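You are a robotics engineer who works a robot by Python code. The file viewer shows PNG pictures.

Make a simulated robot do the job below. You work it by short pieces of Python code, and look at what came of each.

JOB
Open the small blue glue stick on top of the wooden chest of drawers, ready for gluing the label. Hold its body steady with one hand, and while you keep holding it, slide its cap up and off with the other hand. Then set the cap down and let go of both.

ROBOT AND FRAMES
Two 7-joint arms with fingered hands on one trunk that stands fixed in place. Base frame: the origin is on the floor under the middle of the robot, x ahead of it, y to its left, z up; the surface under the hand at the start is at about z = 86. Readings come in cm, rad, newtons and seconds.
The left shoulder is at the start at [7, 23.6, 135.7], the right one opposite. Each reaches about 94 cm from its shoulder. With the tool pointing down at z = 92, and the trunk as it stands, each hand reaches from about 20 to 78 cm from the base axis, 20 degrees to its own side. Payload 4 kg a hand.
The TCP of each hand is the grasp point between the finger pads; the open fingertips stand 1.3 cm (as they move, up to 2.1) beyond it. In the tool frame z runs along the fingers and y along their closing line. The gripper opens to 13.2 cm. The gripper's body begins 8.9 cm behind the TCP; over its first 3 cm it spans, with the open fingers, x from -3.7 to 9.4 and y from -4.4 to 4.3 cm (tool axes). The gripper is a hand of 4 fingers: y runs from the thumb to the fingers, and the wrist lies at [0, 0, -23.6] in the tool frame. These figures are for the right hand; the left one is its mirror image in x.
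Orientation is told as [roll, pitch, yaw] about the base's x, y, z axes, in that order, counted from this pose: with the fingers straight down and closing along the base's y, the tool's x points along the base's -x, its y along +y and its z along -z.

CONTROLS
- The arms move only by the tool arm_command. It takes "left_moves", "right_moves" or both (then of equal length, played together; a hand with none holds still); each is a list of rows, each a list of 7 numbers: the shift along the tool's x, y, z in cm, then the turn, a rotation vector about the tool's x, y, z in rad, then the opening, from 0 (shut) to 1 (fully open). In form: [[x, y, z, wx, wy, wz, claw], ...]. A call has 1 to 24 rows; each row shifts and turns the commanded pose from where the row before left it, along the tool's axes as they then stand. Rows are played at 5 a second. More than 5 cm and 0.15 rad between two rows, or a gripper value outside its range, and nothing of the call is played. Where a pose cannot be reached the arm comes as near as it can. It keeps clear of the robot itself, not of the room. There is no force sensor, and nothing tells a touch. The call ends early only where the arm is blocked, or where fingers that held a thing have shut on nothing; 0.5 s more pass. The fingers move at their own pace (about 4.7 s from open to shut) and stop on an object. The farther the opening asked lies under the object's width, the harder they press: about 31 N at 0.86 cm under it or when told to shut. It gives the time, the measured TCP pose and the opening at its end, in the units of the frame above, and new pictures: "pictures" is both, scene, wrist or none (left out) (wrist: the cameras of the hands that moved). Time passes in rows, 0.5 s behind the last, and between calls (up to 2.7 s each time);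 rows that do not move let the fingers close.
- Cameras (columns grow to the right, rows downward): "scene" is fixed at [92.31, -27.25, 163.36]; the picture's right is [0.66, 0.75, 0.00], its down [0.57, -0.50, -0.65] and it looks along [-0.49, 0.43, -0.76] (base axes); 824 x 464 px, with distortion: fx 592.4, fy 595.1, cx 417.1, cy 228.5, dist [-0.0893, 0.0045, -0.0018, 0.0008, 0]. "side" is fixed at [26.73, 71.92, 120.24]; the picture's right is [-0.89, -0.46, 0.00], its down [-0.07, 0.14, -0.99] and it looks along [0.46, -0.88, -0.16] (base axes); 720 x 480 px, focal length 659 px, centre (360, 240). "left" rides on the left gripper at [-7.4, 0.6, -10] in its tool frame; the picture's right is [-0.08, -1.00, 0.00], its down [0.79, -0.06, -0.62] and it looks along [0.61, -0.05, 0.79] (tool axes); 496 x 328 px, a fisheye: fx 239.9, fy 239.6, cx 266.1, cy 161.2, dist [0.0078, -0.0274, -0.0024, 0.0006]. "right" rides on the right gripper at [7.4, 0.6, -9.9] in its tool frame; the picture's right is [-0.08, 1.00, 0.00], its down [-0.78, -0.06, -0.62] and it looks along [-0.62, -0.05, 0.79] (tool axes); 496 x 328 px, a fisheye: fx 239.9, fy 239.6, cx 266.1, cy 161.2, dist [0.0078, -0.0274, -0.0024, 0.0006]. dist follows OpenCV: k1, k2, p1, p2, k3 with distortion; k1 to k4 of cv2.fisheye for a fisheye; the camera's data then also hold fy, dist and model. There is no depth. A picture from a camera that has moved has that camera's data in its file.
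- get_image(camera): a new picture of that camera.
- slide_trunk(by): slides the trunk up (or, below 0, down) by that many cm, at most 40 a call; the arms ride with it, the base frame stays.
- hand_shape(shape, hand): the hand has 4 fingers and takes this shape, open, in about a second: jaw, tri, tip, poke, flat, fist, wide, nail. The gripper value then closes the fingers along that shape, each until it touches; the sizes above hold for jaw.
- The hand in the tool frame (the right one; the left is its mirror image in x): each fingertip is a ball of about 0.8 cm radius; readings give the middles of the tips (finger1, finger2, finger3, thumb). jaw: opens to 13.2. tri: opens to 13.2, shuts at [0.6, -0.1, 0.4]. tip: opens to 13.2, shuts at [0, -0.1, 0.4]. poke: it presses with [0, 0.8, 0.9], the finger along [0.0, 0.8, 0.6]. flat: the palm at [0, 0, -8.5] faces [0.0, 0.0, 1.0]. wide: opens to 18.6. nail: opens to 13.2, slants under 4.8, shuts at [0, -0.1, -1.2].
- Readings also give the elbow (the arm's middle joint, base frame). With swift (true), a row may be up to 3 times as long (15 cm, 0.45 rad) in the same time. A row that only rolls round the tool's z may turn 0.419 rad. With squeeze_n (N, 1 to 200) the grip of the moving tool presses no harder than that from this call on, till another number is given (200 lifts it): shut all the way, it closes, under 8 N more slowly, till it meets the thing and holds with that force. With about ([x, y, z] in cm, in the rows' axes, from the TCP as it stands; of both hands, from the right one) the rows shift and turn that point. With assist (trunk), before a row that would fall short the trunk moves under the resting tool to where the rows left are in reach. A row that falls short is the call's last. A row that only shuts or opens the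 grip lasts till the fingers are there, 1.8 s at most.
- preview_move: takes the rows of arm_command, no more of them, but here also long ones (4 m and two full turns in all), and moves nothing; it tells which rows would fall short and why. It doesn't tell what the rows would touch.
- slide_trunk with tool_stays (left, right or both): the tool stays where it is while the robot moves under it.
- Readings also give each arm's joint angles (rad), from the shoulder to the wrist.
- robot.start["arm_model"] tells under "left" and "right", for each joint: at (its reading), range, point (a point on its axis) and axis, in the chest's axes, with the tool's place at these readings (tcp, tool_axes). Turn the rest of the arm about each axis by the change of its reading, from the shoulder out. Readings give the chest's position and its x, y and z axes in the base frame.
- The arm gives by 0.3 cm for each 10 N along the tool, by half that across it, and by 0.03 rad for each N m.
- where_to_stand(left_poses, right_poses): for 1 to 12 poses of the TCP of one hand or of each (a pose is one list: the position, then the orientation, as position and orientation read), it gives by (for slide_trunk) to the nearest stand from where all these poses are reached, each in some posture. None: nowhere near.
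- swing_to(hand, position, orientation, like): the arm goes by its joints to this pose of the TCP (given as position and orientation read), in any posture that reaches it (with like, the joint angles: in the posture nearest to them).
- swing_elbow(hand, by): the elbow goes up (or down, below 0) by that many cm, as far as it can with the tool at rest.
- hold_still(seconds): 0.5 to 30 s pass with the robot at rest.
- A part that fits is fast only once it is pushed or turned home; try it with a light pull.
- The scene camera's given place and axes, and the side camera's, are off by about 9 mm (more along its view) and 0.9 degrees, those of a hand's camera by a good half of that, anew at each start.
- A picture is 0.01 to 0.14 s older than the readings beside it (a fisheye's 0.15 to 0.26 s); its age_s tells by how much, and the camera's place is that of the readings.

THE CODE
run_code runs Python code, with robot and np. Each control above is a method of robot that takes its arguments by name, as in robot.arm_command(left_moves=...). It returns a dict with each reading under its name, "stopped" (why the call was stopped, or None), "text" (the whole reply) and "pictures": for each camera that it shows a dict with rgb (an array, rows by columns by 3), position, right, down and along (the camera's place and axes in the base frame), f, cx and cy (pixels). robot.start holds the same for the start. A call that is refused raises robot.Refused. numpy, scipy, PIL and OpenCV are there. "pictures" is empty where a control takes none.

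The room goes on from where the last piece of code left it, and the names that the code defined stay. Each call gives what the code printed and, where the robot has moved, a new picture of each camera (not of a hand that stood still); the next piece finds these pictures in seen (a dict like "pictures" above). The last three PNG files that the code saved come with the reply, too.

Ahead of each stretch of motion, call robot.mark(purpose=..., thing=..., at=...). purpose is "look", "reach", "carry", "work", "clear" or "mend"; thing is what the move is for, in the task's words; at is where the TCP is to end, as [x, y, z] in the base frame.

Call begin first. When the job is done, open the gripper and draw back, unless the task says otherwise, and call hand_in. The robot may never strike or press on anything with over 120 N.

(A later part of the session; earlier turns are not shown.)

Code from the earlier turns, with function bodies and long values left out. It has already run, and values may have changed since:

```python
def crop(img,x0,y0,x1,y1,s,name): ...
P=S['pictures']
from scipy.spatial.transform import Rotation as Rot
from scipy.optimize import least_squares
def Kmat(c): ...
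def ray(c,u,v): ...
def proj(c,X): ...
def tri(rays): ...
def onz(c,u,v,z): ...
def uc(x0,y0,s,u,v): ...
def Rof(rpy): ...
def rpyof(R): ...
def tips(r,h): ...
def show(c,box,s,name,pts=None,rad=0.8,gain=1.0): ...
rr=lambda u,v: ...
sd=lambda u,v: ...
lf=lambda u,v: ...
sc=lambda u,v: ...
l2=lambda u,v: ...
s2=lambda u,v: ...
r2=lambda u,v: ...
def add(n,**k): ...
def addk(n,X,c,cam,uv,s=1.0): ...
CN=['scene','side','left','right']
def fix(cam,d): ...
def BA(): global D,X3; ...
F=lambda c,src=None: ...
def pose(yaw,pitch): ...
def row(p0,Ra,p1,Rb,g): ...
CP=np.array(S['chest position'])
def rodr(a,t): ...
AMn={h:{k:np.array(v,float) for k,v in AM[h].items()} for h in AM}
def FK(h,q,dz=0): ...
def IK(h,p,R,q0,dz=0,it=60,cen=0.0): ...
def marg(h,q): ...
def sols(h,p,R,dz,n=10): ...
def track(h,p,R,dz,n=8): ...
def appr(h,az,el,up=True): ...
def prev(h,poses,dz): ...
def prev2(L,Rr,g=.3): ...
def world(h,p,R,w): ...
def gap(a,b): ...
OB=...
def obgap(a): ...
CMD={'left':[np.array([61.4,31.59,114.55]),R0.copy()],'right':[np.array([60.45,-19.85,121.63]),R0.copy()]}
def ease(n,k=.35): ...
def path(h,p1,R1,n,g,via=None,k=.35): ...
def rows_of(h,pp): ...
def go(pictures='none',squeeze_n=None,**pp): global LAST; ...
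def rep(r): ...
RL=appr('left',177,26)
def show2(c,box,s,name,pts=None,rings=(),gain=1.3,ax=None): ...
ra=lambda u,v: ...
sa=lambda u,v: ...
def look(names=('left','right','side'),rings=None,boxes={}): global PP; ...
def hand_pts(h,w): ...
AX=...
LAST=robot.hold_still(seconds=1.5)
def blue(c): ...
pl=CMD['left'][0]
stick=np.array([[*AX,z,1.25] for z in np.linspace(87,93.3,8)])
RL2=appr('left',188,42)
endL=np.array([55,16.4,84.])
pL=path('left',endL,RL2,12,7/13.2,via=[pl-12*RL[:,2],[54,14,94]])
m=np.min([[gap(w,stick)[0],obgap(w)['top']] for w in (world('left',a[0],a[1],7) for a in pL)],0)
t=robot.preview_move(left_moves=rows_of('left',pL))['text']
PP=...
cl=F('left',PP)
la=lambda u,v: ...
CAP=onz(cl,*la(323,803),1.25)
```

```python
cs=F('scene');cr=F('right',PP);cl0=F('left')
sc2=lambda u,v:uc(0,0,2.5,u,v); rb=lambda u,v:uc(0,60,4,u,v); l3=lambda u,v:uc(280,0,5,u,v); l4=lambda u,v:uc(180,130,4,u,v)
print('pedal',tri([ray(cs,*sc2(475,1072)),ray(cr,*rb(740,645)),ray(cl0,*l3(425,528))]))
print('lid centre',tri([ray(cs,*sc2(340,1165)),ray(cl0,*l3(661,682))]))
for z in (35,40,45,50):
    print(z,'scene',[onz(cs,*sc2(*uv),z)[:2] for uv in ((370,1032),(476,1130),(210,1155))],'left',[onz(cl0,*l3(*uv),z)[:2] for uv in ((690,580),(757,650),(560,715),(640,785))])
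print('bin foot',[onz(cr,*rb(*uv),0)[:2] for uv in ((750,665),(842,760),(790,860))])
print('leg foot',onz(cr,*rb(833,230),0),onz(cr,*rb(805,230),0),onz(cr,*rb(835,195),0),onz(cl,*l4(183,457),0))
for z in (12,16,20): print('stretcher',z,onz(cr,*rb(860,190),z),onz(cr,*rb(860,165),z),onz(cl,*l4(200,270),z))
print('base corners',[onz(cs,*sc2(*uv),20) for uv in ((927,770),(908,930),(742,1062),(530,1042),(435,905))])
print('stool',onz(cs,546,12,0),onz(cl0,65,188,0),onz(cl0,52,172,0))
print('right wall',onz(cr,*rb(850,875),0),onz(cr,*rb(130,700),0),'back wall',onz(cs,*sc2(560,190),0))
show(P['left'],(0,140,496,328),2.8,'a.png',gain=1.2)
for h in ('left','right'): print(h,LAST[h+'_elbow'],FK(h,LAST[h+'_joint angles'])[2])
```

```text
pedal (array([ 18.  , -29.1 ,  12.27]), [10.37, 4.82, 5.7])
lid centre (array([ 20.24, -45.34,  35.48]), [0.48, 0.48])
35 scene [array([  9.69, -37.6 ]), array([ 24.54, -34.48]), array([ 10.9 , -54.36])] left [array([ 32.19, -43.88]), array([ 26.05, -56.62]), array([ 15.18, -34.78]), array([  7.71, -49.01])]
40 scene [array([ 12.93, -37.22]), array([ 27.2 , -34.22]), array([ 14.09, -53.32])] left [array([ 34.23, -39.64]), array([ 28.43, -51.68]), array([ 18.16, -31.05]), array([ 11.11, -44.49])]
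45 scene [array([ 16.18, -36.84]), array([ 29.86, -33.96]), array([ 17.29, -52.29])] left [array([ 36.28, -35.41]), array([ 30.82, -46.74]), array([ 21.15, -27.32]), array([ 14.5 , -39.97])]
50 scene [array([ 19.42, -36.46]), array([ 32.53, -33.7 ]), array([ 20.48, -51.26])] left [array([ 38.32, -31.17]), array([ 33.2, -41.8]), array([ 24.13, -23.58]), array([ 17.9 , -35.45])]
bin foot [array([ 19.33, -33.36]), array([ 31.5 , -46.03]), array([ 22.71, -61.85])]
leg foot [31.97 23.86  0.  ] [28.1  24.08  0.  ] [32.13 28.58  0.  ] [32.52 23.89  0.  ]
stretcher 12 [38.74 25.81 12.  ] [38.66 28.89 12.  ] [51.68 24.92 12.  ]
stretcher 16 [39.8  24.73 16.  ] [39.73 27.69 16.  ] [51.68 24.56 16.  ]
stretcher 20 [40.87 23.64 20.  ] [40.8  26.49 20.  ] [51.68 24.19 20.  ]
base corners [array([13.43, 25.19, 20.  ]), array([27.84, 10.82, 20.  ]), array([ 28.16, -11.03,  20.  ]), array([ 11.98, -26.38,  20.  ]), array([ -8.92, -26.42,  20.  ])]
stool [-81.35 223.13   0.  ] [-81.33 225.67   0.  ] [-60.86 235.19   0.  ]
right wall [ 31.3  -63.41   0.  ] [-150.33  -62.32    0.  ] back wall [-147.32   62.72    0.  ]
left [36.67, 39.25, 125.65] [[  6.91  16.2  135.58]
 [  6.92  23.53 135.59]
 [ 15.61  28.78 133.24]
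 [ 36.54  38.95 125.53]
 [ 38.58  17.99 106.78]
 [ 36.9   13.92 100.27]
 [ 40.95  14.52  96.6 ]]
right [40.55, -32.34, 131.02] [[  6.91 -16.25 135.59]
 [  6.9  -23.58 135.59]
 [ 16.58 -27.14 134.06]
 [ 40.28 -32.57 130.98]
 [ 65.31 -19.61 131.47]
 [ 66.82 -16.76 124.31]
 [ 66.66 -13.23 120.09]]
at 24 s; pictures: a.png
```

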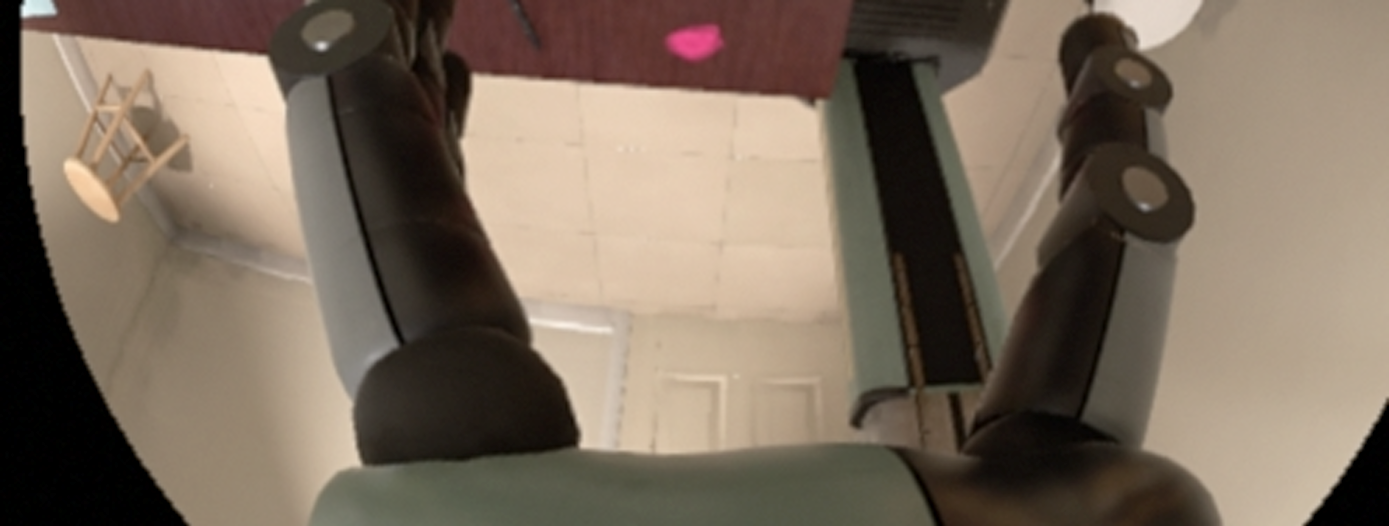

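```python
BOX={'table':((25.2,20.1,71),(104,160,75.3)),'apron':((28,23.9,62),(101,157,72)),'leg':((27.8,23.6,0),(33,29,72)),'stretcher':((30,24.2,10),(100,29,20)),
     'chest':((61.3,-62,0),(104,14.9,85)),'chesttop':((59.6,-62,83.5),(104,16,86.1)),'wall':((-150,-80,0),(110,-62.5,250)),'floor':((-150,-80,-10),(110,250,0)),
     'items':((28,27,75),(104,160,79)),'jars':((45,45,75),(104,160,96)),'lamp':((60,42,75),(104,110,135))}
for y in (-4.3,-42.1):
    for z in (14,34.5,55,75.2): BOX['knob%d_%d'%(y,z)]=((57.4,y-2,z-4),(62,y+2,z+4))
CYL={'bin':(20,-45.5,13,37),'base':(.5,0,30,23),'stick':(69.2,5.8,1.3,94.5),**OB}
def envgap(a,k=3,skip=()):
    o={}
    for n,(lo,hi) in BOX.items(): o[n]=(np.linalg.norm(np.maximum(0,np.maximum(np.array(lo)-a[:,:3],a[:,:3]-np.array(hi))),axis=1)-a[:,3]).min()
    for n,(x,y,rad,zt) in CYL.items(): o[n]=(np.hypot(np.maximum(np.hypot(a[:,0]-x,a[:,1]-y)-rad,0),np.maximum(a[:,2]-zt,0))-a[:,3]).min()
    return [(n,round(float(v),1)) for n,v in sorted(o.items(),key=lambda t:t[1]) if n not in skip][:k]
def arm_pts(h,q,dz=0):
    pts=FK(h,q,dz)[2];o=[]
    for a,b,r in ((1,3,5),(3,4,4.5),(4,5,4.8)):
        for t in np.linspace(0,1,9): o.append([*(pts[a]*(1-t)+pts[b]*t),r])
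    o+=[[*pts[3],6],[*pts[1],8]];return np.array(o)
def simulate(h,pp,q,dz=0):
    out=[]
    for p,R,g in pp:
        q,e=IK(h,p-[.6,0,-.15],R,q,dz,it=14,cen=.05);out.append((q,e,np.vstack([arm_pts(h,q,dz),world(h,p,R,g*13.2)])))
    return out
N=24
RP=appr('left',272,50);endL=np.array([2,84,108.])
pL=path('left',endL,RP,N,7/13.2,via=[[50,22,112],[42,74,112]],k=.15)
RD=appr('right',192,62,up=False);endR=np.array([50,3.5,95.])
pR=path('right',endR,RD,N,5/13.2,via=[[58,-8,107],[50,-4,103]],k=.3)
print(np.max([np.linalg.norm(r[:3]) for r in rows_of('left',pL)]))
sl=simulate('left',pL,LAST['left_joint angles']);sr=simulate('right',pR,LAST['right_joint angles'])
for i in list(range(0,N,3))+[N-1]:
    print(i,'L',sl[i][0],envgap(sl[i][2],2),'R',sr[i][0],envgap(sr[i][2],2),gap(sl[i][2],sr[i][2])[0])
for dz in range(0,-85,-12):
    print(dz,envgap(sl[-1][2]+[0,0,dz,0]),envgap(sr[-1][2]+[0,0,dz,0]))
print(FK('left',sl[-1][0])[2],FK('right',sr[-1][0])[2])
print(robot.preview_move(left_moves=rows_of('left',pL),right_moves=rows_of('right',pR))['text'])
```

```text
5.34293508564165
0 L [ 1.3   0.55 -2.22  1.86 -0.42 -1.23 -2.11] [('chesttop', 2.8), ('items', 3.8)] R [ 1.42  0.36 -1.38  0.98 -1.23  0.39  2.16] [('jug', 7.8), ('bottle', 9.6)] 19.8
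3 L [ 0.61  0.74 -1.08  2.08 -1.12 -1.5  -2.17] [('chesttop', 7.7), ('chest', 9.7)] R [ 1.46  0.43 -1.45  1.14 -1.21  0.37  2.12] [('jug', 10.0), ('bottle', 12.0)] 19.2
6 L [-0.02  0.43 -0.12  2.33 -1.   -1.7  -2.93] [('jars', 8.4), ('lamp', 14.0)] R [ 1.53  0.5  -1.55  1.38 -1.19  0.29  2.03] [('stick', 13.6), ('jug', 14.2)] 26.3
9 L [ 0.14 -0.24  0.7   2.45 -1.44 -1.78 -3.  ] [('jars', 8.8), ('lamp', 11.4)] R [ 1.6   0.53 -1.65  1.61 -1.17  0.16  1.93] [('stick', 13.5), ('chesttop', 17.1)] 31.1
12 L [ 0.61 -0.3   1.37  2.45 -1.47 -1.8  -3.  ] [('jars', 11.7), ('lamp', 15.2)] R [ 1.65  0.5  -1.74  1.78 -1.15 -0.01  1.84] [('stick', 13.3), ('chesttop', 16.3)] 19.2
15 L [ 0.87  0.02  1.68  2.29 -1.47 -1.9  -3.  ] [('jars', 15.8), ('lamp', 22.7)] R [ 1.67  0.4  -1.83  1.89 -1.14 -0.2   1.75] [('stick', 14.3), ('chesttop', 15.1)] 21.4
18 L [ 0.81  0.38  1.8   2.04 -1.47 -1.96 -3.  ] [('jars', 18.5), ('lamp', 25.1)] R [ 1.65  0.25 -1.92  1.92 -1.14 -0.41  1.65] [('chesttop', 13.3), ('chest', 15.2)] 30.1
21 L [ 0.5   0.66  1.98  1.76 -1.47 -1.9  -3.  ] [('jars', 25.5), ('items', 28.8)] R [ 1.61  0.13 -1.98  1.89 -1.15 -0.56  1.55] [('chesttop', 11.6), ('chest', 13.6)] 28.7
23 L [ 0.33  0.71  2.06  1.67 -1.47 -1.83 -3.  ] [('jars', 29.3), ('items', 29.9)] R [ 1.58  0.12 -1.98  1.88 -1.15 -0.59  1.52] [('chesttop', 11.2), ('chest', 13.2)] 28.4
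0 [('jars', 29.3), ('items', 29.9), ('table', 32.4)] [('chesttop', 11.2), ('chest', 13.2), ('knob-4_75', 16.0)]
-12 [('items', 19.4), ('table', 21.2), ('apron', 25.4)] [('knob-4_75', 6.8), ('chesttop', 7.8), ('table', 9.4)]
-24 [('items', 11.0), ('table', 11.2), ('apron', 15.5)] [('table', 5.4), ('knob-4_75', 5.8), ('apron', 9.2)]
-36 [('table', 5.8), ('items', 8.5), ('apron', 9.0)] [('knob-4_55', 5.9), ('knob-4_75', 8.8), ('apron', 9.2)]
-48 [('table', 7.8), ('apron', 8.5), ('items', 12.0)] [('knob-4_55', 6.3), ('chest', 9.4), ('knob-4_34', 9.7)]
-60 [('table', 10.3), ('apron', 11.7), ('leg', 13.2)] [('knob-4_34', 5.8), ('chest', 9.4), ('knob-4_55', 9.9)]
-72 [('table', 11.7), ('leg', 12.9), ('apron', 13.1)] [('knob-4_14', 7.4), ('base', 7.7), ('knob-4_34', 7.8)]
-84 [('base', 12.2), ('leg', 12.9), ('apron', 15.5)] [('base', 5.8), ('knob-4_14', 5.8), ('chest', 9.4)]
[[  6.91  16.2  135.58]
 [  6.92  23.53 135.58]
 [  9.47  30.3  128.08]
 [ 13.46  48.2  111.82]
 [ -4.31  67.22 122.66]
 [  0.9   70.52 127.52]
 [  0.92  73.74 123.07]] [[  6.91 -16.25 135.59]
 [  6.9  -23.58 135.59]
 [ 17.26 -24.78 135.73]
 [ 41.75 -24.71 134.81]
 [ 39.4    1.14 123.83]
 [ 38.55   1.19 116.02]
 [ 41.07   1.72 111.17]]
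left hand would fall short: row 11, 12, 13, 14, 15, 16, 17, 18, 19, 20, 21, 22, 23, 24 (row 11: joint 3, 5 at its end (1 is at the shoulder); short by 3.4 cm and 0.052 rad; another posture of the arm reaches the last pose; with assist the robot looks for a place from which the rows are in reach)
left fingertips at the last pose, as now bent (base frame): [[-8.7, 84.2, 110.6], [-2.7, 83.8, 107.9], [-8.5, 80.7, 107.7], [6.0, 84.0, 108.0]]
right fingertips at the last pose, as now bent (base frame): [[45.4, 13.0, 95.0], [49.6, 6.7, 94.6], [49.3, 13.7, 97.3], [51.0, 0.1, 94.7]]
at 24 s; pictures: scene, side
```

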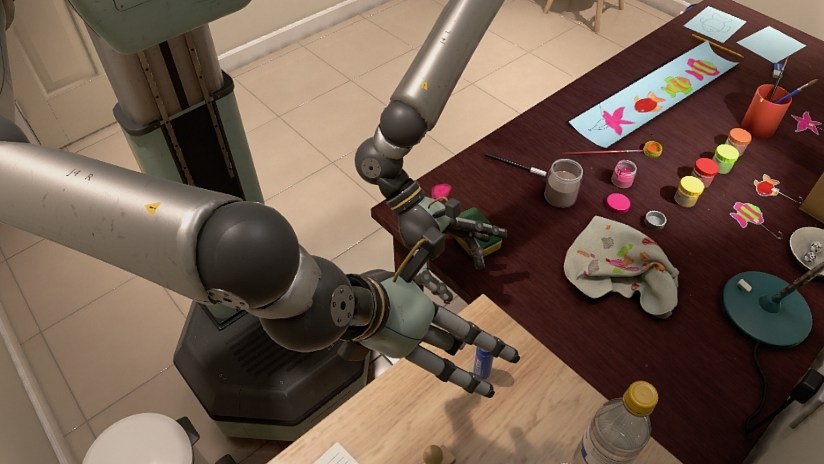

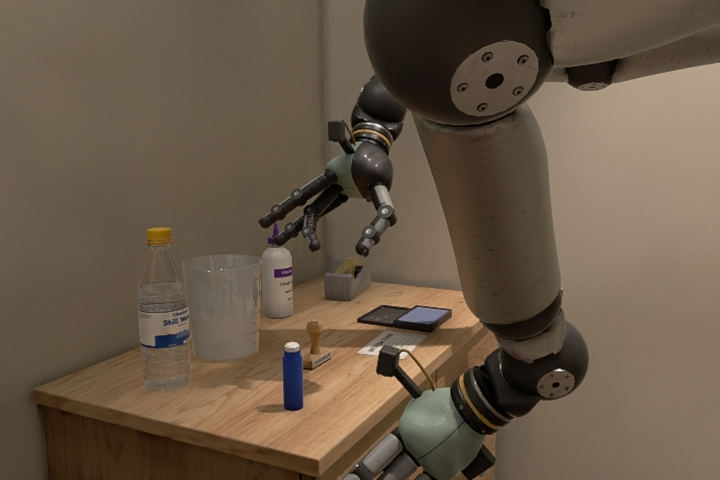

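```python
q0=np.array(LAST['left_joint angles'])
def jpath(h,qs,n,g,k=.15):
    p0,Ra=CMD[h];pf,Rf,_,_=FK(h,qs[0]);dp=p0-pf;dR=Ra@Rf.T
    dense=[]
    for s in np.linspace(0,1,200):
        c=[np.array(q,float) for q in qs]
        while len(c)>1: c=[c[i]*(1-s)+c[i+1]*s for i in range(len(c)-1)]
        dense.append(c[0])
    ps=np.array([FK(h,q)[0] for q in dense]);L=np.r_[0,np.cumsum(np.linalg.norm(np.diff(ps,axis=0),axis=1))]
    out=[];qq=[]
    for s in ease(n,k):
        q=np.array([np.interp(s*L[-1],L,np.array(dense)[:,j]) for j in range(7)]);p,R,_,_=FK(h,q);out.append((p+dp,dR@R,g));qq.append(q)
    return out,qq,L[-1]
for qm,qe in (([1.9,.8,-2.2,1.8,-.5,-1.1,-2.1],[1.4,2.05,-1.7,1.2,-.4,-.4,-2.1]),([1.8,.9,-2.1,1.8,-.5,-1.0,-2.1],[1.3,1.9,-1.4,1.2,-.3,-.2,-2.1]),([1.8,.9,-2.1,1.8,-.5,-1.0,-2.1],[1.5,2.0,-1.8,1.2,-.2,-.2,-2.1])):
    pL,qq,L=jpath('left',[q0,qm,qe],N,7/13.2)
    print('len',L,'end',pL[-1][0],pL[-1][1][:,2],'maxstep',np.max([np.linalg.norm(r[:3]) for r in rows_of('left',pL)]),np.max([np.linalg.norm(r[3:6]) for r in rows_of('left',pL)]))
    sl=simulate('left',pL,q0)
    for i in list(range(0,N,3))+[N-1]: print('  ',i,pL[i][0],sl[i][0],envgap(sl[i][2],2),gap(sl[i][2],sr[i][2])[0])
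    print('  xmax',(sl[-1][2][:,0]+sl[-1][2][:,3]).max(),'zmin',(sl[-1][2][:,2]-sl[-1][2][:,3]).min(),FK('left',qe)[2][3:5])
    print(robot.preview_move(left_moves=rows_of('left',pL),right_moves=rows_of('right',pR))['text'].split('\n')[0])
```

```text
len 127.92712296931192 end [ 16.73 104.53 115.35] [ 0.15  0.87 -0.47] maxstep 5.97066908046567 0.10000034701614338
   0 [55.94 16.86 84.76] [ 1.33  0.53 -2.27  1.84 -0.37 -1.21 -2.12] [('chesttop', 1.7), ('chest', 3.4)] 19.6
   3 [65.31 24.26 93.54] [ 1.47  0.67 -2.21  1.8  -0.38 -1.15 -2.15] [('lamp', 6.8), ('chesttop', 7.4)] 20.0
   6 [ 71.29  38.67 101.88] [ 1.56  0.91 -2.09  1.72 -0.41 -1.04 -2.17] [('lamp', -1.2), ('jars', 2.0)] 26.9
   9 [ 69.83  55.93 105.82] [ 1.55  1.17 -1.96  1.61 -0.43 -0.9  -2.15] [('lamp', -2.2), ('jars', 4.8)] 31.1
   12 [ 62.38  72.08 107.12] [ 1.5   1.4  -1.85  1.5  -0.43 -0.77 -2.13] [('lamp', -1.2), ('jars', 5.3)] 31.1
   15 [ 50.81  85.67 108.07] [ 1.43  1.61 -1.77  1.4  -0.42 -0.64 -2.09] [('lamp', 3.4), ('jars', 6.5)] 31.1
   18 [ 36.49  96.17 110.11] [ 1.35  1.8  -1.71  1.31 -0.4  -0.51 -2.05] [('jars', 15.5), ('lamp', 17.4)] 31.1
   21 [ 21.22 103.13 113.88] [ 1.27  1.99 -1.69  1.23 -0.37 -0.4  -2.01] [('jars', 27.1), ('items', 31.4)] 28.7
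   23 [ 16.73 104.53 115.35] [ 1.23  2.04 -1.68  1.21 -0.35 -0.36 -1.98] [('jars', 31.4), ('items', 34.7)] 28.4
  xmax 22.894358663160062 zmin 108.18837929650337 [[ -6.2   55.79 137.44]
 [  8.98  78.81 131.56]]
every row is in reach
len 113.21646709376414 end [ 38.06 100.7  126.81] [ 0.56  0.76 -0.31] maxstep 5.284148834804479 0.09343317940634656
   0 [55.83 16.87 84.64] [ 1.32  0.53 -2.27  1.84 -0.37 -1.21 -2.12] [('chesttop', 1.8), ('chest', 3.5)] 19.7
   3 [64.32 23.6  92.09] [ 1.44  0.69 -2.18  1.8  -0.38 -1.12 -2.14] [('chesttop', 6.0), ('lamp', 7.4)] 20.2
   6 [ 71.    35.37 100.13] [ 1.51  0.91 -2.03  1.73 -0.41 -0.97 -2.14] [('lamp', -1.1), ('jars', 1.2)] 25.9
   9 [ 72.46  49.97 105.88] [ 1.52  1.13 -1.89  1.62 -0.41 -0.8  -2.12] [('lamp', -2.3), ('jars', 3.9)] 31.1
   12 [ 69.06  64.83 110.03] [ 1.51  1.34 -1.78  1.51 -0.39 -0.64 -2.1 ] [('lamp', -2.2), ('jars', 6.8)] 31.1
   15 [ 61.99  78.43 113.97] [ 1.48  1.52 -1.69  1.41 -0.36 -0.49 -2.1 ] [('lamp', -1.2), ('jars', 9.9)] 31.1
   18 [ 52.29  89.98 118.76] [ 1.46  1.7  -1.6   1.31 -0.34 -0.36 -2.11] [('lamp', 3.2), ('jars', 14.0)] 31.1
   21 [ 41.36  98.7  124.78] [ 1.43  1.85 -1.5   1.22 -0.33 -0.24 -2.14] [('lamp', 14.2), ('jars', 21.8)] 28.7
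   23 [ 38.06 100.7  126.81] [ 1.39  1.89 -1.45  1.2  -0.32 -0.21 -2.14] [('lamp', 17.5), ('jars', 25.0)] 28.4
  xmax 42.51844008336298 zmin 117.4163971089871 [[ -0.93  57.4  138.32]
 [ 18.59  77.73 137.31]]
every row is in reach
len 117.25371309449596 end [ 27.19 102.51 115.22] [ 0.44  0.8  -0.41] maxstep 5.472494147092105 0.09198803217252415
   0 [55.85 16.89 84.66] [ 1.32  0.53 -2.27  1.84 -0.37 -1.21 -2.12] [('chesttop', 1.8), ('chest', 3.5)] 19.7
   3 [64.43 24.3  92.18] [ 1.44  0.69 -2.19  1.8  -0.38 -1.12 -2.15] [('chesttop', 6.3), ('lamp', 6.7)] 20.7
   6 [70.45 37.39 99.76] [ 1.51  0.93 -2.06  1.73 -0.39 -0.97 -2.16] [('lamp', -1.2), ('jars', -0.4)] 27.3
   9 [ 70.61  52.98 104.57] [ 1.52  1.17 -1.93  1.62 -0.38 -0.81 -2.16] [('lamp', -2.2), ('jars', 3.0)] 31.1
   12 [ 65.53  68.29 107.26] [ 1.48  1.39 -1.82  1.51 -0.35 -0.65 -2.13] [('lamp', -1.8), ('jars', 4.6)] 31.1
   15 [ 56.48  81.81 109.17] [ 1.41  1.58 -1.75  1.41 -0.3  -0.49 -2.09] [('lamp', -1.2), ('jars', 5.6)] 31.1
   18 [ 44.55  92.84 111.3 ] [ 1.32  1.77 -1.71  1.32 -0.22 -0.34 -2.03] [('lamp', 10.4), ('jars', 10.5)] 31.1
   21 [ 31.23 100.76 114.19] [ 1.25  1.93 -1.73  1.23 -0.13 -0.21 -1.95] [('jars', 21.7), ('lamp', 23.7)] 28.7
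   23 [ 27.19 102.51 115.22] [ 1.21  1.97 -1.74  1.2  -0.09 -0.18 -1.91] [('jars', 25.2), ('lamp', 27.7)] 28.4
  xmax 32.30797985768778 zmin 106.53557863141525 [[ -4.77  56.39 135.7 ]
 [ 11.47  78.4  128.86]]
every row is in reach
at 24 s; pictures: scene, side
```

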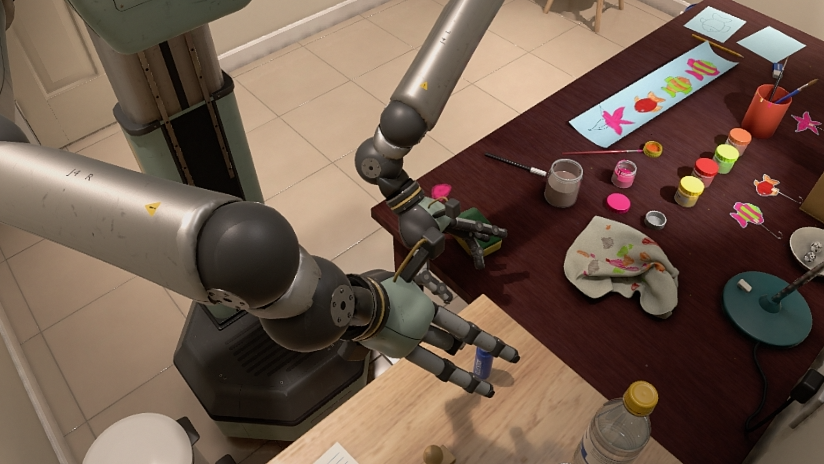

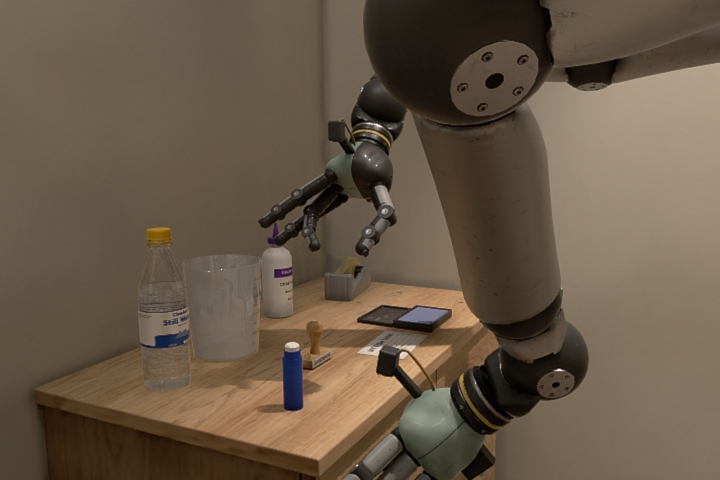

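```python
rg=AMn['left']['range']
def bez(qs,s):
    c=[np.array(q,float) for q in qs]
    while len(c)>1: c=[c[i]*(1-s)+c[i+1]*s for i in range(len(c)-1)]
    return c[0]
HP=hand_pts('left',7)
def res(x):
    qm,qe=x[:7],x[7:];r=[];prevp=None
    for s in np.linspace(0,1,11):
        q=bez([q0,qm,qe],s);p,R,pts,_=FK('left',q)
        if prevp is not None:
            r+=list((p-prevp)/10)
            w=np.c_[HP[:,:3]@R.T+p,HP[:,3]];r.append(max(0,min(3+25*s,8)-envgap2(w)))
            r+=list(10*np.maximum(0,.33-(q-rg[:,0])))+list(10*np.maximum(0,.33-(rg[:,1]-q)))
        prevp=p
    a=np.vstack([arm_pts('left',qe)[2:-1],w]);r.append(max(0,(a[:,0]+a[:,3]).max()-15));r.append(max(0,96-(a[:,2]-a[:,3]).min()))
    r+=list((qe-q0)*.5)+list((qm-(q0+qe)/2)*.5)
    return np.array(r)
def envgap2(a):
    return min((np.linalg.norm(np.maximum(0,np.maximum(np.array(lo)-a[:,:3],a[:,:3]-np.array(hi))),axis=1)-a[:,3]).min() for n,(lo,hi) in BOX.items() if n in('chesttop','jars','lamp','items'))
s=least_squares(res,np.r_[[1.8,1.2,-2.1,1.9,-.9,-1.1,-2.1],[1.4,2.05,-2.0,1.5,-.7,-.4,-2.1]],max_nfev=60)
qm,qe=s.x[:7],s.x[7:];print(qm,qe)
pL,qq,L=jpath('left',[q0,qm,qe],N,7/13.2)
print('len',L,'end',pL[-1][0],pL[-1][1][:,2],'maxstep',np.max([np.linalg.norm(r[:3]) for r in rows_of('left',pL)]),np.max([np.linalg.norm(r[3:6]) for r in rows_of('left',pL)]))
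sl=simulate('left',pL,q0)
for i in list(range(0,N,2))+[N-1]: print('  ',i,pL[i][0],sl[i][0],envgap(sl[i][2],2),gap(sl[i][2],sr[i][2])[0])
print('  xmax',(sl[-1][2][:,0]+sl[-1][2][:,3]).max(),'zmin',(sl[-1][2][:,2]-sl[-1][2][:,3]).min(),FK('left',qe)[2][3:5])
print(robot.preview_move(left_moves=rows_of('left',pL),right_moves=rows_of('right',pR))['text'].split('\n')[0])
```

```text
[ 2.01  1.99 -1.85  2.76 -0.01 -0.15 -1.78] [ 1.13  2.32 -1.61  1.96 -1.04 -0.46 -2.16]
len 100.72264837314138 end [  8.41  78.04 105.13] [-0.11  0.55 -0.83] maxstep 4.701043816370923 0.16064433613119616
   0 [55.32 16.98 84.77] [ 1.33  0.56 -2.26  1.86 -0.36 -1.19 -2.11] [('chesttop', 2.3), ('items', 3.4)] 20.2
   2 [57.07 20.16 90.78] [ 1.41  0.81 -2.17  2.   -0.3  -1.02 -2.08] [('chesttop', 4.7), ('chest', 6.3)] 18.5
   4 [58.09 23.79 99.38] [ 1.47  1.12 -2.02  2.15 -0.29 -0.82 -2.03] [('lamp', 9.1), ('jars', 10.8)] 21.0
   6 [ 57.31  28.92 107.13] [ 1.5   1.41 -1.89  2.27 -0.29 -0.64 -1.98] [('lamp', 6.8), ('jars', 8.7)] 24.4
   8 [ 54.34  36.78 110.93] [ 1.49  1.69 -1.79  2.32 -0.33 -0.5  -1.96] [('lamp', 6.8), ('jars', 7.5)] 31.1
   10 [ 50.02  45.04 110.09] [ 1.44  1.88 -1.73  2.32 -0.4  -0.42 -1.97] [('jars', 5.9), ('lamp', 6.4)] 31.1
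   12 [ 44.79  52.48 107.71] [ 1.37  2.01 -1.69  2.28 -0.48 -0.39 -1.98] [('jars', 8.2), ('lamp', 11.1)] 31.1
   14 [ 38.63  59.16 105.32] [ 1.29  2.1  -1.66  2.23 -0.56 -0.38 -2.  ] [('jars', 10.4), ('lamp', 16.4)] 31.1
   16 [ 31.6   65.14 103.58] [ 1.2   2.17 -1.63  2.17 -0.64 -0.38 -2.03] [('jars', 11.8), ('items', 21.0)] 31.1
   18 [ 23.84  70.39 102.87] [ 1.1   2.23 -1.61  2.11 -0.72 -0.38 -2.05] [('jars', 17.0), ('items', 23.1)] 31.1
   20 [ 15.61  74.87 103.46] [ 0.98  2.27 -1.59  2.04 -0.8  -0.39 -2.07] [('jars', 23.9), ('items', 24.2)] 29.3
   22 [  9.32  77.68 104.86] [ 0.88  2.3  -1.57  1.98 -0.85 -0.39 -2.07] [('items', 27.5), ('table', 29.6)] 28.4
   23 [  8.41  78.04 105.13] [ 0.85  2.3  -1.57  1.98 -0.85 -0.38 -2.07] [('items', 28.0), ('table', 30.2)] 28.4
  xmax 15.976405826395368 zmin 102.75314323680726 [[-12.37  51.2  144.46]
 [ 10.02  63.86 132.9 ]]
every row is in reach
at 24 s; pictures: scene, side
```

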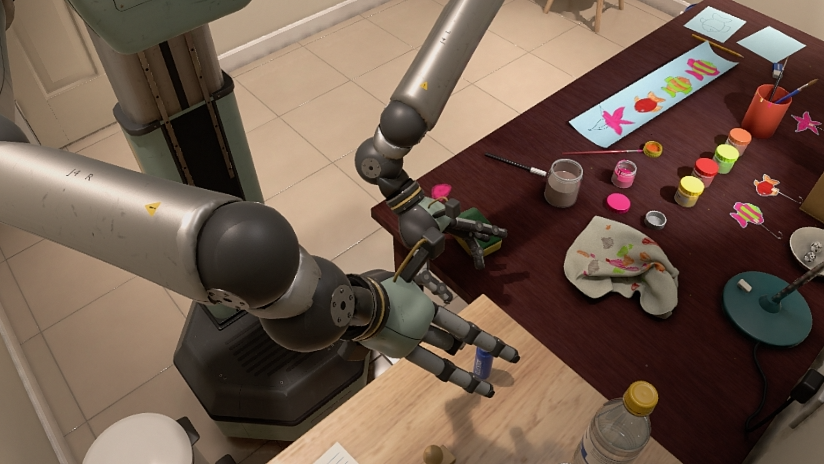

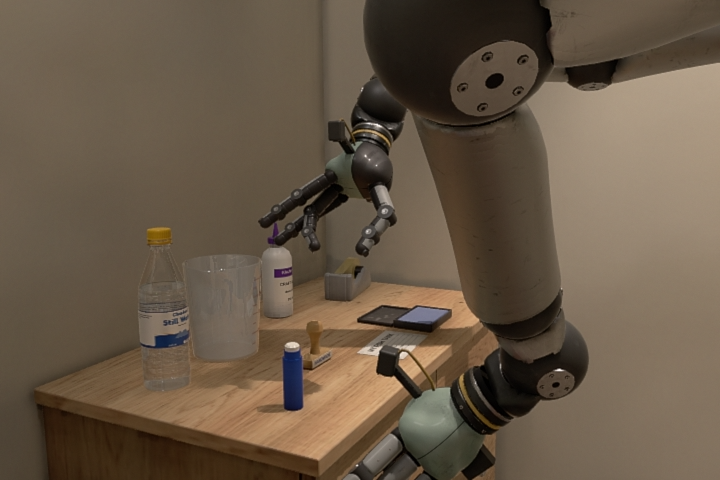

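```python
RP=pL[-1][1];endL=pL[-1][0].copy()
pL2=path('left',endL,RP,N,7/13.2,via=[[54,22,114],[52,60,106]],k=.18)
print('maxstep',np.max([np.linalg.norm(r[:3]) for r in rows_of('left',pL2)]),np.max([np.linalg.norm(r[3:6]) for r in rows_of('left',pL2)]))
sl=simulate('left',pL2,q0)
m=[(envgap(a[2],1)[0][1],float(gap(a[2],b[2])[0])) for a,b in zip(sl,sr)];print(m,sl[-1][0])
t=robot.preview_move(left_moves=rows_of('left',pL2),right_moves=rows_of('right',pR))['text'];print(t)
if 'every row' in t and np.min(m)>2:
    robot.mark(purpose='mend',thing='fallen cap on the floor',at=[56.9,14.5,1.6])
    r=go(left=pL2,right=pR)
    def body(h):
        dz=LAST['chest position'][2]-CP[2]
        return np.vstack([arm_pts(h,LAST[h+'_joint angles'],dz),world(h,np.array(LAST[h+'_position']),Rof(LAST[h+'_orientation']),LAST[h+'_width'])])
    print(LAST['left_elbow'],LAST['right_elbow'])
    for dz in range(0,-85,-7): print(dz,envgap(body('left')+[0,0,dz,0],2),envgap(body('right')+[0,0,dz,0]))
    PP={n:robot.get_image(camera=n)['pictures'][n] for n in CN}
    for uv,a in blue(PP['right']): print(uv,a,onz(F('right',PP),*uv,1.25))
```

```text
maxstep 5.764128760026532 0.06372452383811524
[(2.7, 19.7), (2.7, 19.6), (4.0, 18.5), (6.5, 17.9), (9.3, 18.7), (11.5, 20.6), (10.3, 22.2), (9.0, 22.6), (8.3, 23.7), (8.3, 25.4), (8.9, 27.3), (8.5, 23.1), (8.9, 19.6), (8.9, 17.2), (8.9, 16.2), (9.3, 16.9), (10.5, 18.8), (12.4, 20.5), (15.1, 23.4), (18.3, 27.2), (19.1, 29.3), (20.8, 28.7), (22.3, 28.4), (22.8, 28.4)] [ 0.68  0.62  1.91  1.76 -1.47 -2.01 -3.  ]
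left hand would fall short: row 14, 15, 16, 17, 18, 19, 20, 21, 22, 23, 24 (row 14: joint 3, 5 at its end (1 is at the shoulder); short by 1.5 cm and 0.017 rad; another posture of the arm reaches the last pose; with assist the robot looks for a place from which the rows are in reach)
left fingertips at the last pose, as now bent (base frame): [[-1.0, 80.6, 109.9], [3.8, 78.7, 105.9], [-2.2, 76.9, 107.5], [12.2, 77.1, 103.9]]
right fingertips at the last pose, as now bent (base frame): [[45.4, 13.0, 95.0], [49.6, 6.7, 94.6], [49.3, 13.7, 97.3], [51.0, 0.1, 94.7]]
at 24 s; pictures: scene, side
```

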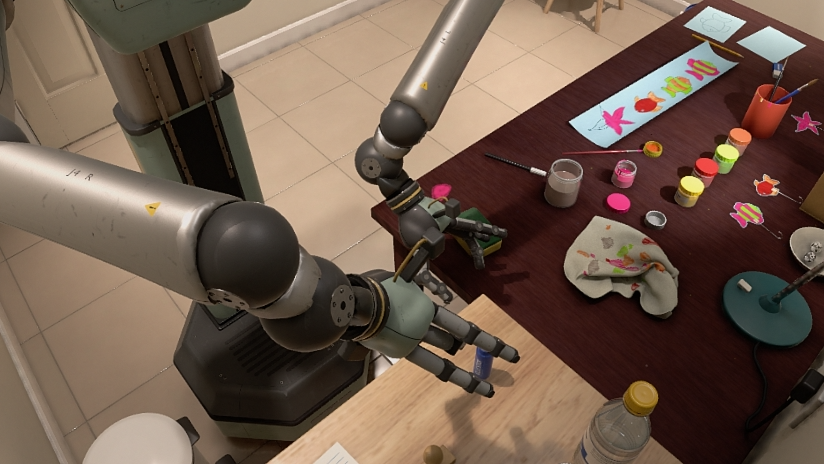

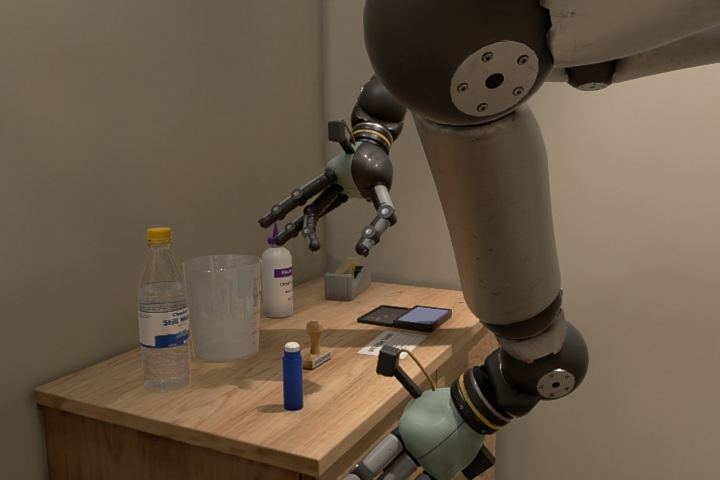

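```python
def jpath(h,qs,n,g,k=.15,dz=0):
    p0,Ra=CMD[h];pf,Rf,_,_=FK(h,qs[0],dz);dp=p0-pf;dR=Ra@Rf.T
    dense=np.array([bez(qs,s) for s in np.linspace(0,1,200)]);fk=[FK(h,q,dz) for q in dense]
    d=[max(np.linalg.norm(b[0]-a[0])/5,Rot.from_matrix(a[1].T@b[1]).magnitude()/.145) for a,b in zip(fk,fk[1:])];L=np.r_[0,np.cumsum(d)];out=[]
    for s in ease(n,k):
        q=np.array([np.interp(s*L[-1],L,dense[:,j]) for j in range(7)]);p,R,_,_=FK(h,q,dz);out.append((p+dp,Rot.from_matrix(dR@R).as_matrix(),g))
    return out
def body(h):
    dz=LAST['chest position'][2]-CP[2]
    return np.vstack([arm_pts(h,LAST[h+'_joint angles'],dz),world(h,np.array(LAST[h+'_position']),Rof(LAST[h+'_orientation']),LAST[h+'_width'])])
pL2=jpath('left',[q0,qm,qe],N,7/13.2)
print('maxstep',np.max([np.linalg.norm(r[:3]) for r in rows_of('left',pL2)]),np.max([np.linalg.norm(r[3:6]) for r in rows_of('left',pL2)]))
sl=simulate('left',pL2,q0)
m=[(envgap(a[2],1)[0][1],float(gap(a[2],b[2])[0])) for a,b in zip(sl,sr)];print(np.min(m,0),sl[-1][0])
t=robot.preview_move(left_moves=rows_of('left',pL2),right_moves=rows_of('right',pR))['text'];print(t)
if 'every row' in t and np.min(m)>2:
    robot.mark(purpose='mend',thing='fallen cap on the floor',at=[56.9,14.5,1.6])
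    r=go(left=pL2,right=pR)
    print(LAST['left_elbow'],LAST['right_elbow'])
    for dz in range(0,-85,-7): print(dz,envgap(body('left')+[0,0,dz,0],2),envgap(body('right')+[0,0,dz,0]))
    PP={n:robot.get_image(camera=n)['pictures'][n] for n in CN}
    for uv,a in blue(PP['right']): print(uv,a,onz(F('right',PP),*uv,1.25))
```

```text
maxstep 4.891188118804497 0.14181544250662353
[ 1.6 18.7] [ 0.85  2.3  -1.57  1.98 -0.85 -0.38 -2.07]
every row is in reach
left fingertips at the last pose, as now bent (base frame): [[-0.9, 80.7, 109.9], [3.9, 78.8, 105.9], [-2.2, 77.0, 107.6], [12.2, 77.2, 104.0]]
right fingertips at the last pose, as now bent (base frame): [[45.4, 13.0, 95.0], [49.6, 6.7, 94.6], [49.3, 13.7, 97.3], [51.0, 0.1, 94.7]]
at 24 s; pictures: scene, side
```

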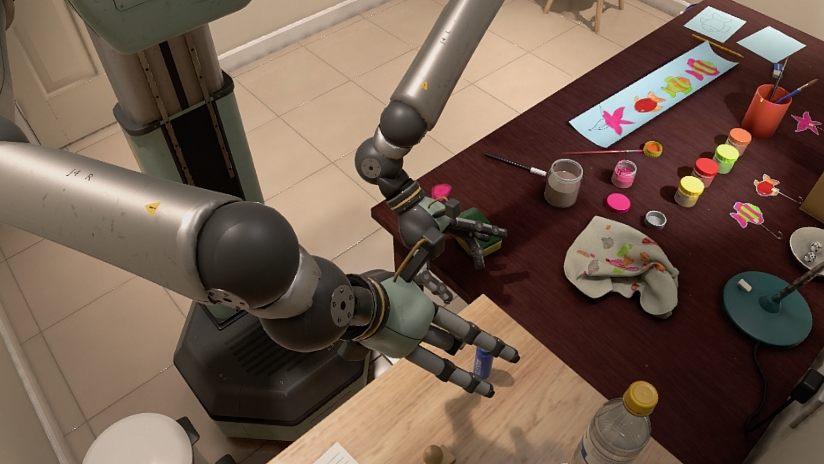

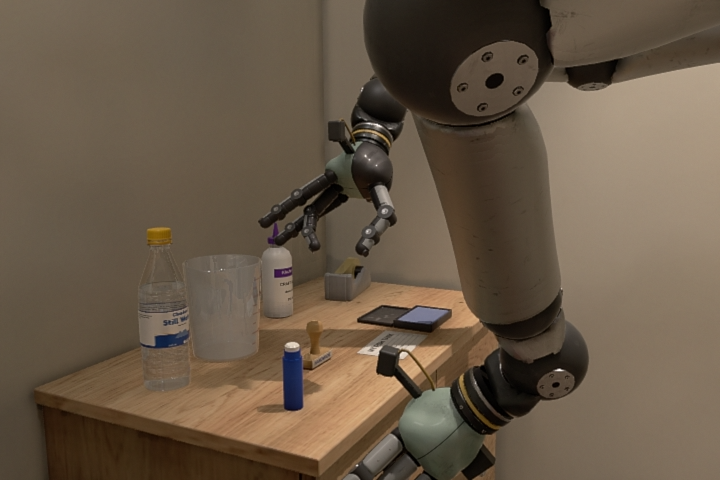

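```python
sh=[.5,1.3,1.6,1.5,1.2,.8,.4]+[0]*17
pL3=[(p-[s,0,0],R,g) for (p,R,g),s in zip(pL2,sh)]
print('maxstep',np.max([np.linalg.norm(r[:3]) for r in rows_of('left',pL3)]))
sl=simulate('left',pL3,q0)
m=[(envgap(a[2],1)[0][1],float(gap(a[2],b[2])[0])) for a,b in zip(sl,sr)];print(np.min(m,0),sl[-1][0])
t=robot.preview_move(left_moves=rows_of('left',pL3),right_moves=rows_of('right',pR))['text'];print(t)
if 'every row' in t and np.min(m)>2:
    robot.mark(purpose='mend',thing='fallen cap on the floor',at=[56.9,14.5,1.6])
    r=go(left=pL3,right=pR)
    print(LAST['left_elbow'],LAST['right_elbow'])
    for dz in range(0,-85,-7): print(dz,envgap(body('left')+[0,0,dz,0],2),envgap(body('right')+[0,0,dz,0]))
    PP={n:robot.get_image(camera=n)['pictures'][n] for n in CN}
    for uv,a in blue(PP['right']): print(uv,a,onz(F('right',PP),*uv,1.25))
```

```text
maxstep 4.891188118804497
[ 2.9 19.2] [ 0.87  2.3  -1.57  1.98 -0.86 -0.39 -2.08]
every row is in reach
left fingertips at the last pose, as now bent (base frame): [[-0.9, 80.7, 109.9], [3.9, 78.8, 105.9], [-2.2, 77.0, 107.6], [12.2, 77.1, 104.0]]
right fingertips at the last pose, as now bent (base frame): [[45.4, 13.0, 95.0], [49.6, 6.7, 94.6], [49.3, 13.7, 97.3], [51.0, 0.1, 94.7]]
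t 30.3 stopped None chest [0.29, 0.36, 135.61]
left [7.95, 77.76, 105.05] err [-0.46 -0.28 -0.08] deg [-0.04 -0.27  0.09] w 6.87 [-0.02, 4.27, 0.55] [0.0, -4.41, 0.32] [1.297, 2.335, -1.644, 1.97, -1.134, -0.517, -2.204]
right [50.14, 3.37, 94.98] err [ 0.14 -0.13 -0.02] deg [-0.03  0.39 -0.17] w 5.08 [0.0, 3.3, 0.51] [-0.05, -3.45, 0.38] [1.522, 0.159, -1.906, 1.864, -1.199, -0.627, 1.461]
[-13.79, 50.55, 141.2] [41.71, -26.29, 132.82]
0 [('items', 28.2), ('table', 30.3)] [('chesttop', 11.1), ('chest', 13.1), ('knob-4_75', 15.9)]
-7 [('items', 22.3), ('table', 24.0)] [('chesttop', 7.7), ('chest', 9.6), ('knob-4_75', 9.8)]
-14 [('items', 17.3), ('table', 18.0)] [('knob-4_75', 6.0), ('chesttop', 7.9), ('table', 8.2)]
-21 [('table', 13.0), ('items', 13.9)] [('table', 5.5), ('knob-4_75', 5.6), ('chest', 9.3)]
-28 [('table', 10.3), ('items', 12.5)] [('table', 5.8), ('knob-4_75', 6.3), ('knob-4_55', 9.2)]
-35 [('table', 9.7), ('apron', 12.5)] [('knob-4_55', 5.9), ('knob-4_75', 8.4), ('apron', 9.3)]
-42 [('table', 10.8), ('apron', 12.5)] [('knob-4_55', 5.6), ('chest', 9.3), ('knob-4_75', 10.7)]
-49 [('table', 10.2), ('items', 12.8)] [('knob-4_55', 6.6), ('knob-4_34', 8.9), ('chest', 9.3)]
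-56 [('table', 10.0), ('apron', 12.8)] [('knob-4_34', 5.8), ('knob-4_55', 8.5), ('chest', 9.3)]
-63 [('table', 10.3), ('apron', 12.8)] [('knob-4_34', 5.6), ('chest', 9.3), ('knob-4_55', 11.0)]
-70 [('table', 11.1), ('leg', 12.9)] [('knob-4_34', 6.8), ('knob-4_14', 8.5), ('base', 9.2)]
-77 [('leg', 12.9), ('apron', 13.4)] [('knob-4_14', 5.7), ('base', 6.0), ('knob-4_34', 8.6)]
-84 [('leg', 12.9), ('apron', 15.5)] [('knob-4_14', 5.6), ('base', 5.9), ('chest', 9.3)]
[31, 153] 370 [ 246.5  -263.49    1.25]
[261, 177] 824 [302.98  37.53   1.25]
[489, 187] 65 [416.53 752.32   1.25]
[493, 198] 9 [ 640.03 1216.81    1.25]
[257, 222] 180 [610.69  65.64   1.25]
at 30 s; pictures: scene, right, left, side
```

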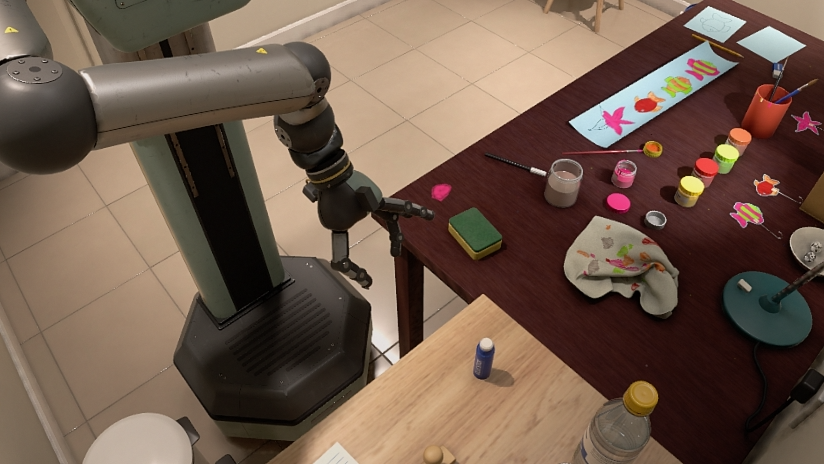

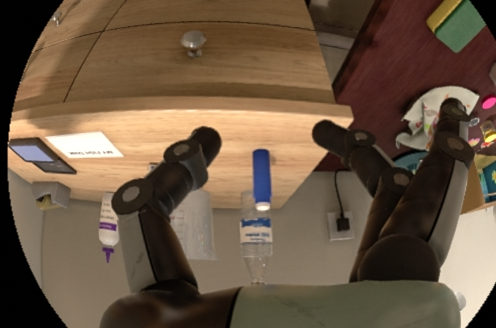

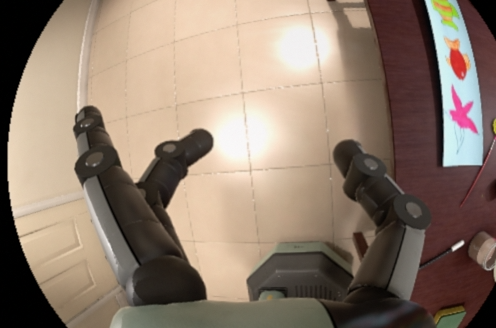

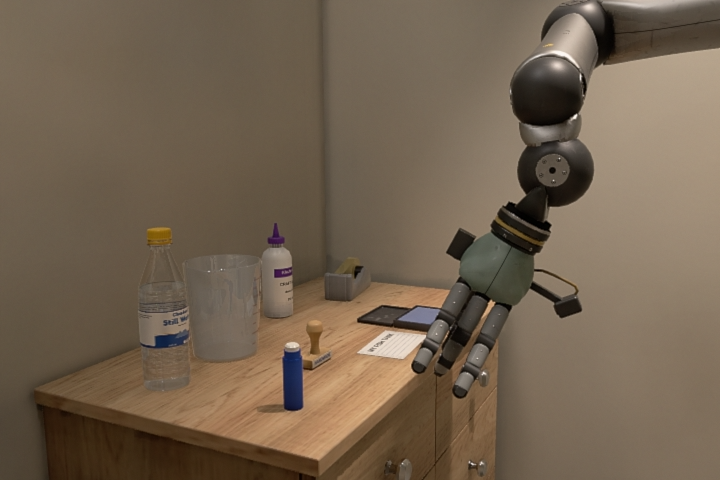

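```python
def slide(by):
    global LAST,PP
    z0=LAST['chest position'][2];LAST=robot.slide_trunk(by=by)
    for h in CMD: CMD[h][0]=CMD[h][0]+[0,0,by]
    rep(LAST);print(LAST['trunk travel left (down, up)'])
    PP={n:robot.get_image(camera=n)['pictures'][n] for n in CN}
slide(-40)
for n in ('right','left'):
    for uv,a in blue(PP[n]): print(n,uv,a,onz(F(n,PP),*uv,1.25))
print(envgap(body('left')),envgap(body('right')))
```

```text
t 35.9 stopped None chest [0.06, 0.27, 95.79]
left [7.74, 77.7, 65.24] err [-0.67 -0.34  0.11] deg [-0.12  0.02  0.18] w 6.87 [-0.02, 4.27, 0.55] [0.0, -4.41, 0.32] [1.3, 2.33, -1.644, 1.963, -1.143, -0.518, -2.204]
right [50.13, 3.44, 55.29] err [ 0.13 -0.06  0.29] deg [-0.08  0.38 -0.08] w 5.08 [0.0, 3.3, 0.51] [-0.05, -3.45, 0.38] [1.527, 0.155, -1.913, 1.861, -1.194, -0.621, 1.461]
[-43.6, 50.4]
[('table', 10.4), ('apron', 12.7), ('items', 13.7)] [('knob-4_55', 5.6), ('chest', 9.3), ('knob-4_75', 9.7)]
at 36 s; pictures: scene, right, left, side
```

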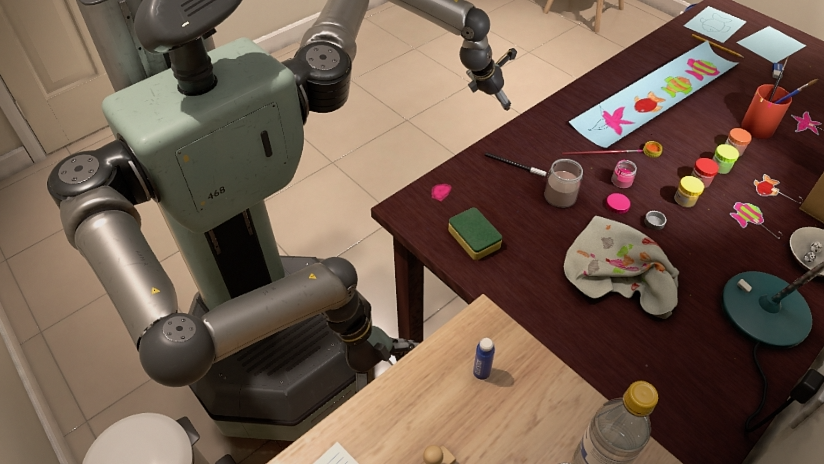

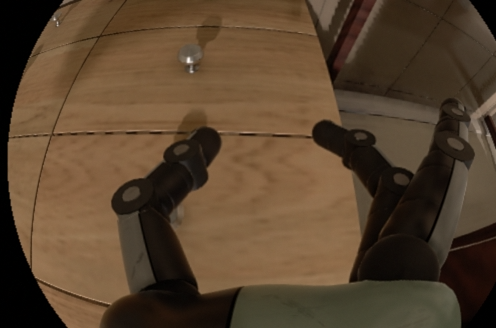

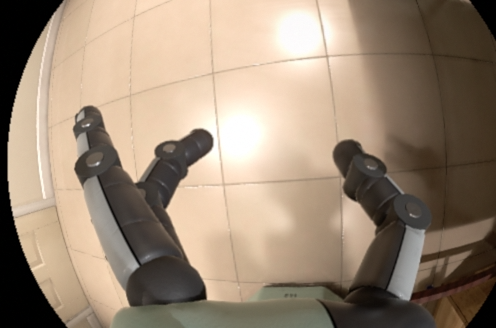

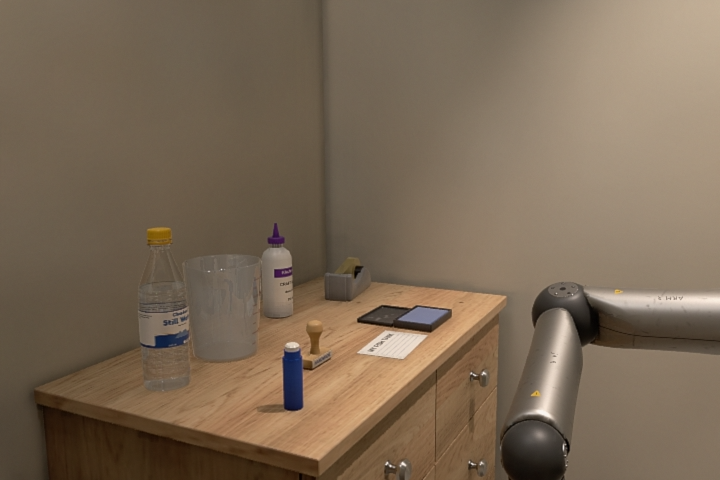

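```python
slide(-40)
for n in ('right','left'):
    for uv,a in blue(PP[n]): print(n,uv,a,onz(F(n,PP),*uv,1.25))
print(envgap(body('left')),envgap(body('right')))
P2=PP;S2=LAST
show(PP['right'],(0,0,496,328),2.5,'a.png',gain=1.7)
u,v=proj(F('right',PP),CAP)[0].astype(int);print(u,v)
BB=(max(0,u-45),max(0,v-45),u+45,v+45);print(BB)
show(PP['right'],BB,10,'b.png',gain=1.7)
```

```text
t 41.1 stopped None chest [0.14, 0.09, 55.53]
left [7.8, 77.63, 25.33] err [-0.61 -0.41  0.2 ] deg [-0.14 -0.03  0.15] w 6.87 [-0.02, 4.27, 0.55] [0.0, -4.41, 0.32] [1.295, 2.33, -1.637, 1.967, -1.147, -0.515, -2.201]
right [50.07, 3.37, 15.06] err [ 0.07 -0.13  0.06] deg [-0.03  0.39 -0.06] w 5.08 [0.0, 3.3, 0.51] [-0.05, -3.45, 0.38] [1.529, 0.154, -1.909, 1.861, -1.197, -0.62, 1.463]
[-3.6, 90.4]
right [341, 73] 501 [57.06 13.87  1.25]
[('leg', 12.9), ('apron', 14.0), ('table', 15.9)] [('knob-4_14', 5.7), ('base', 5.9), ('chest', 9.4)]
346 73
(np.int64(301), np.int64(28), np.int64(391), np.int64(118))
at 41 s; pictures: scene, right, left, side, a.png, b.png
```

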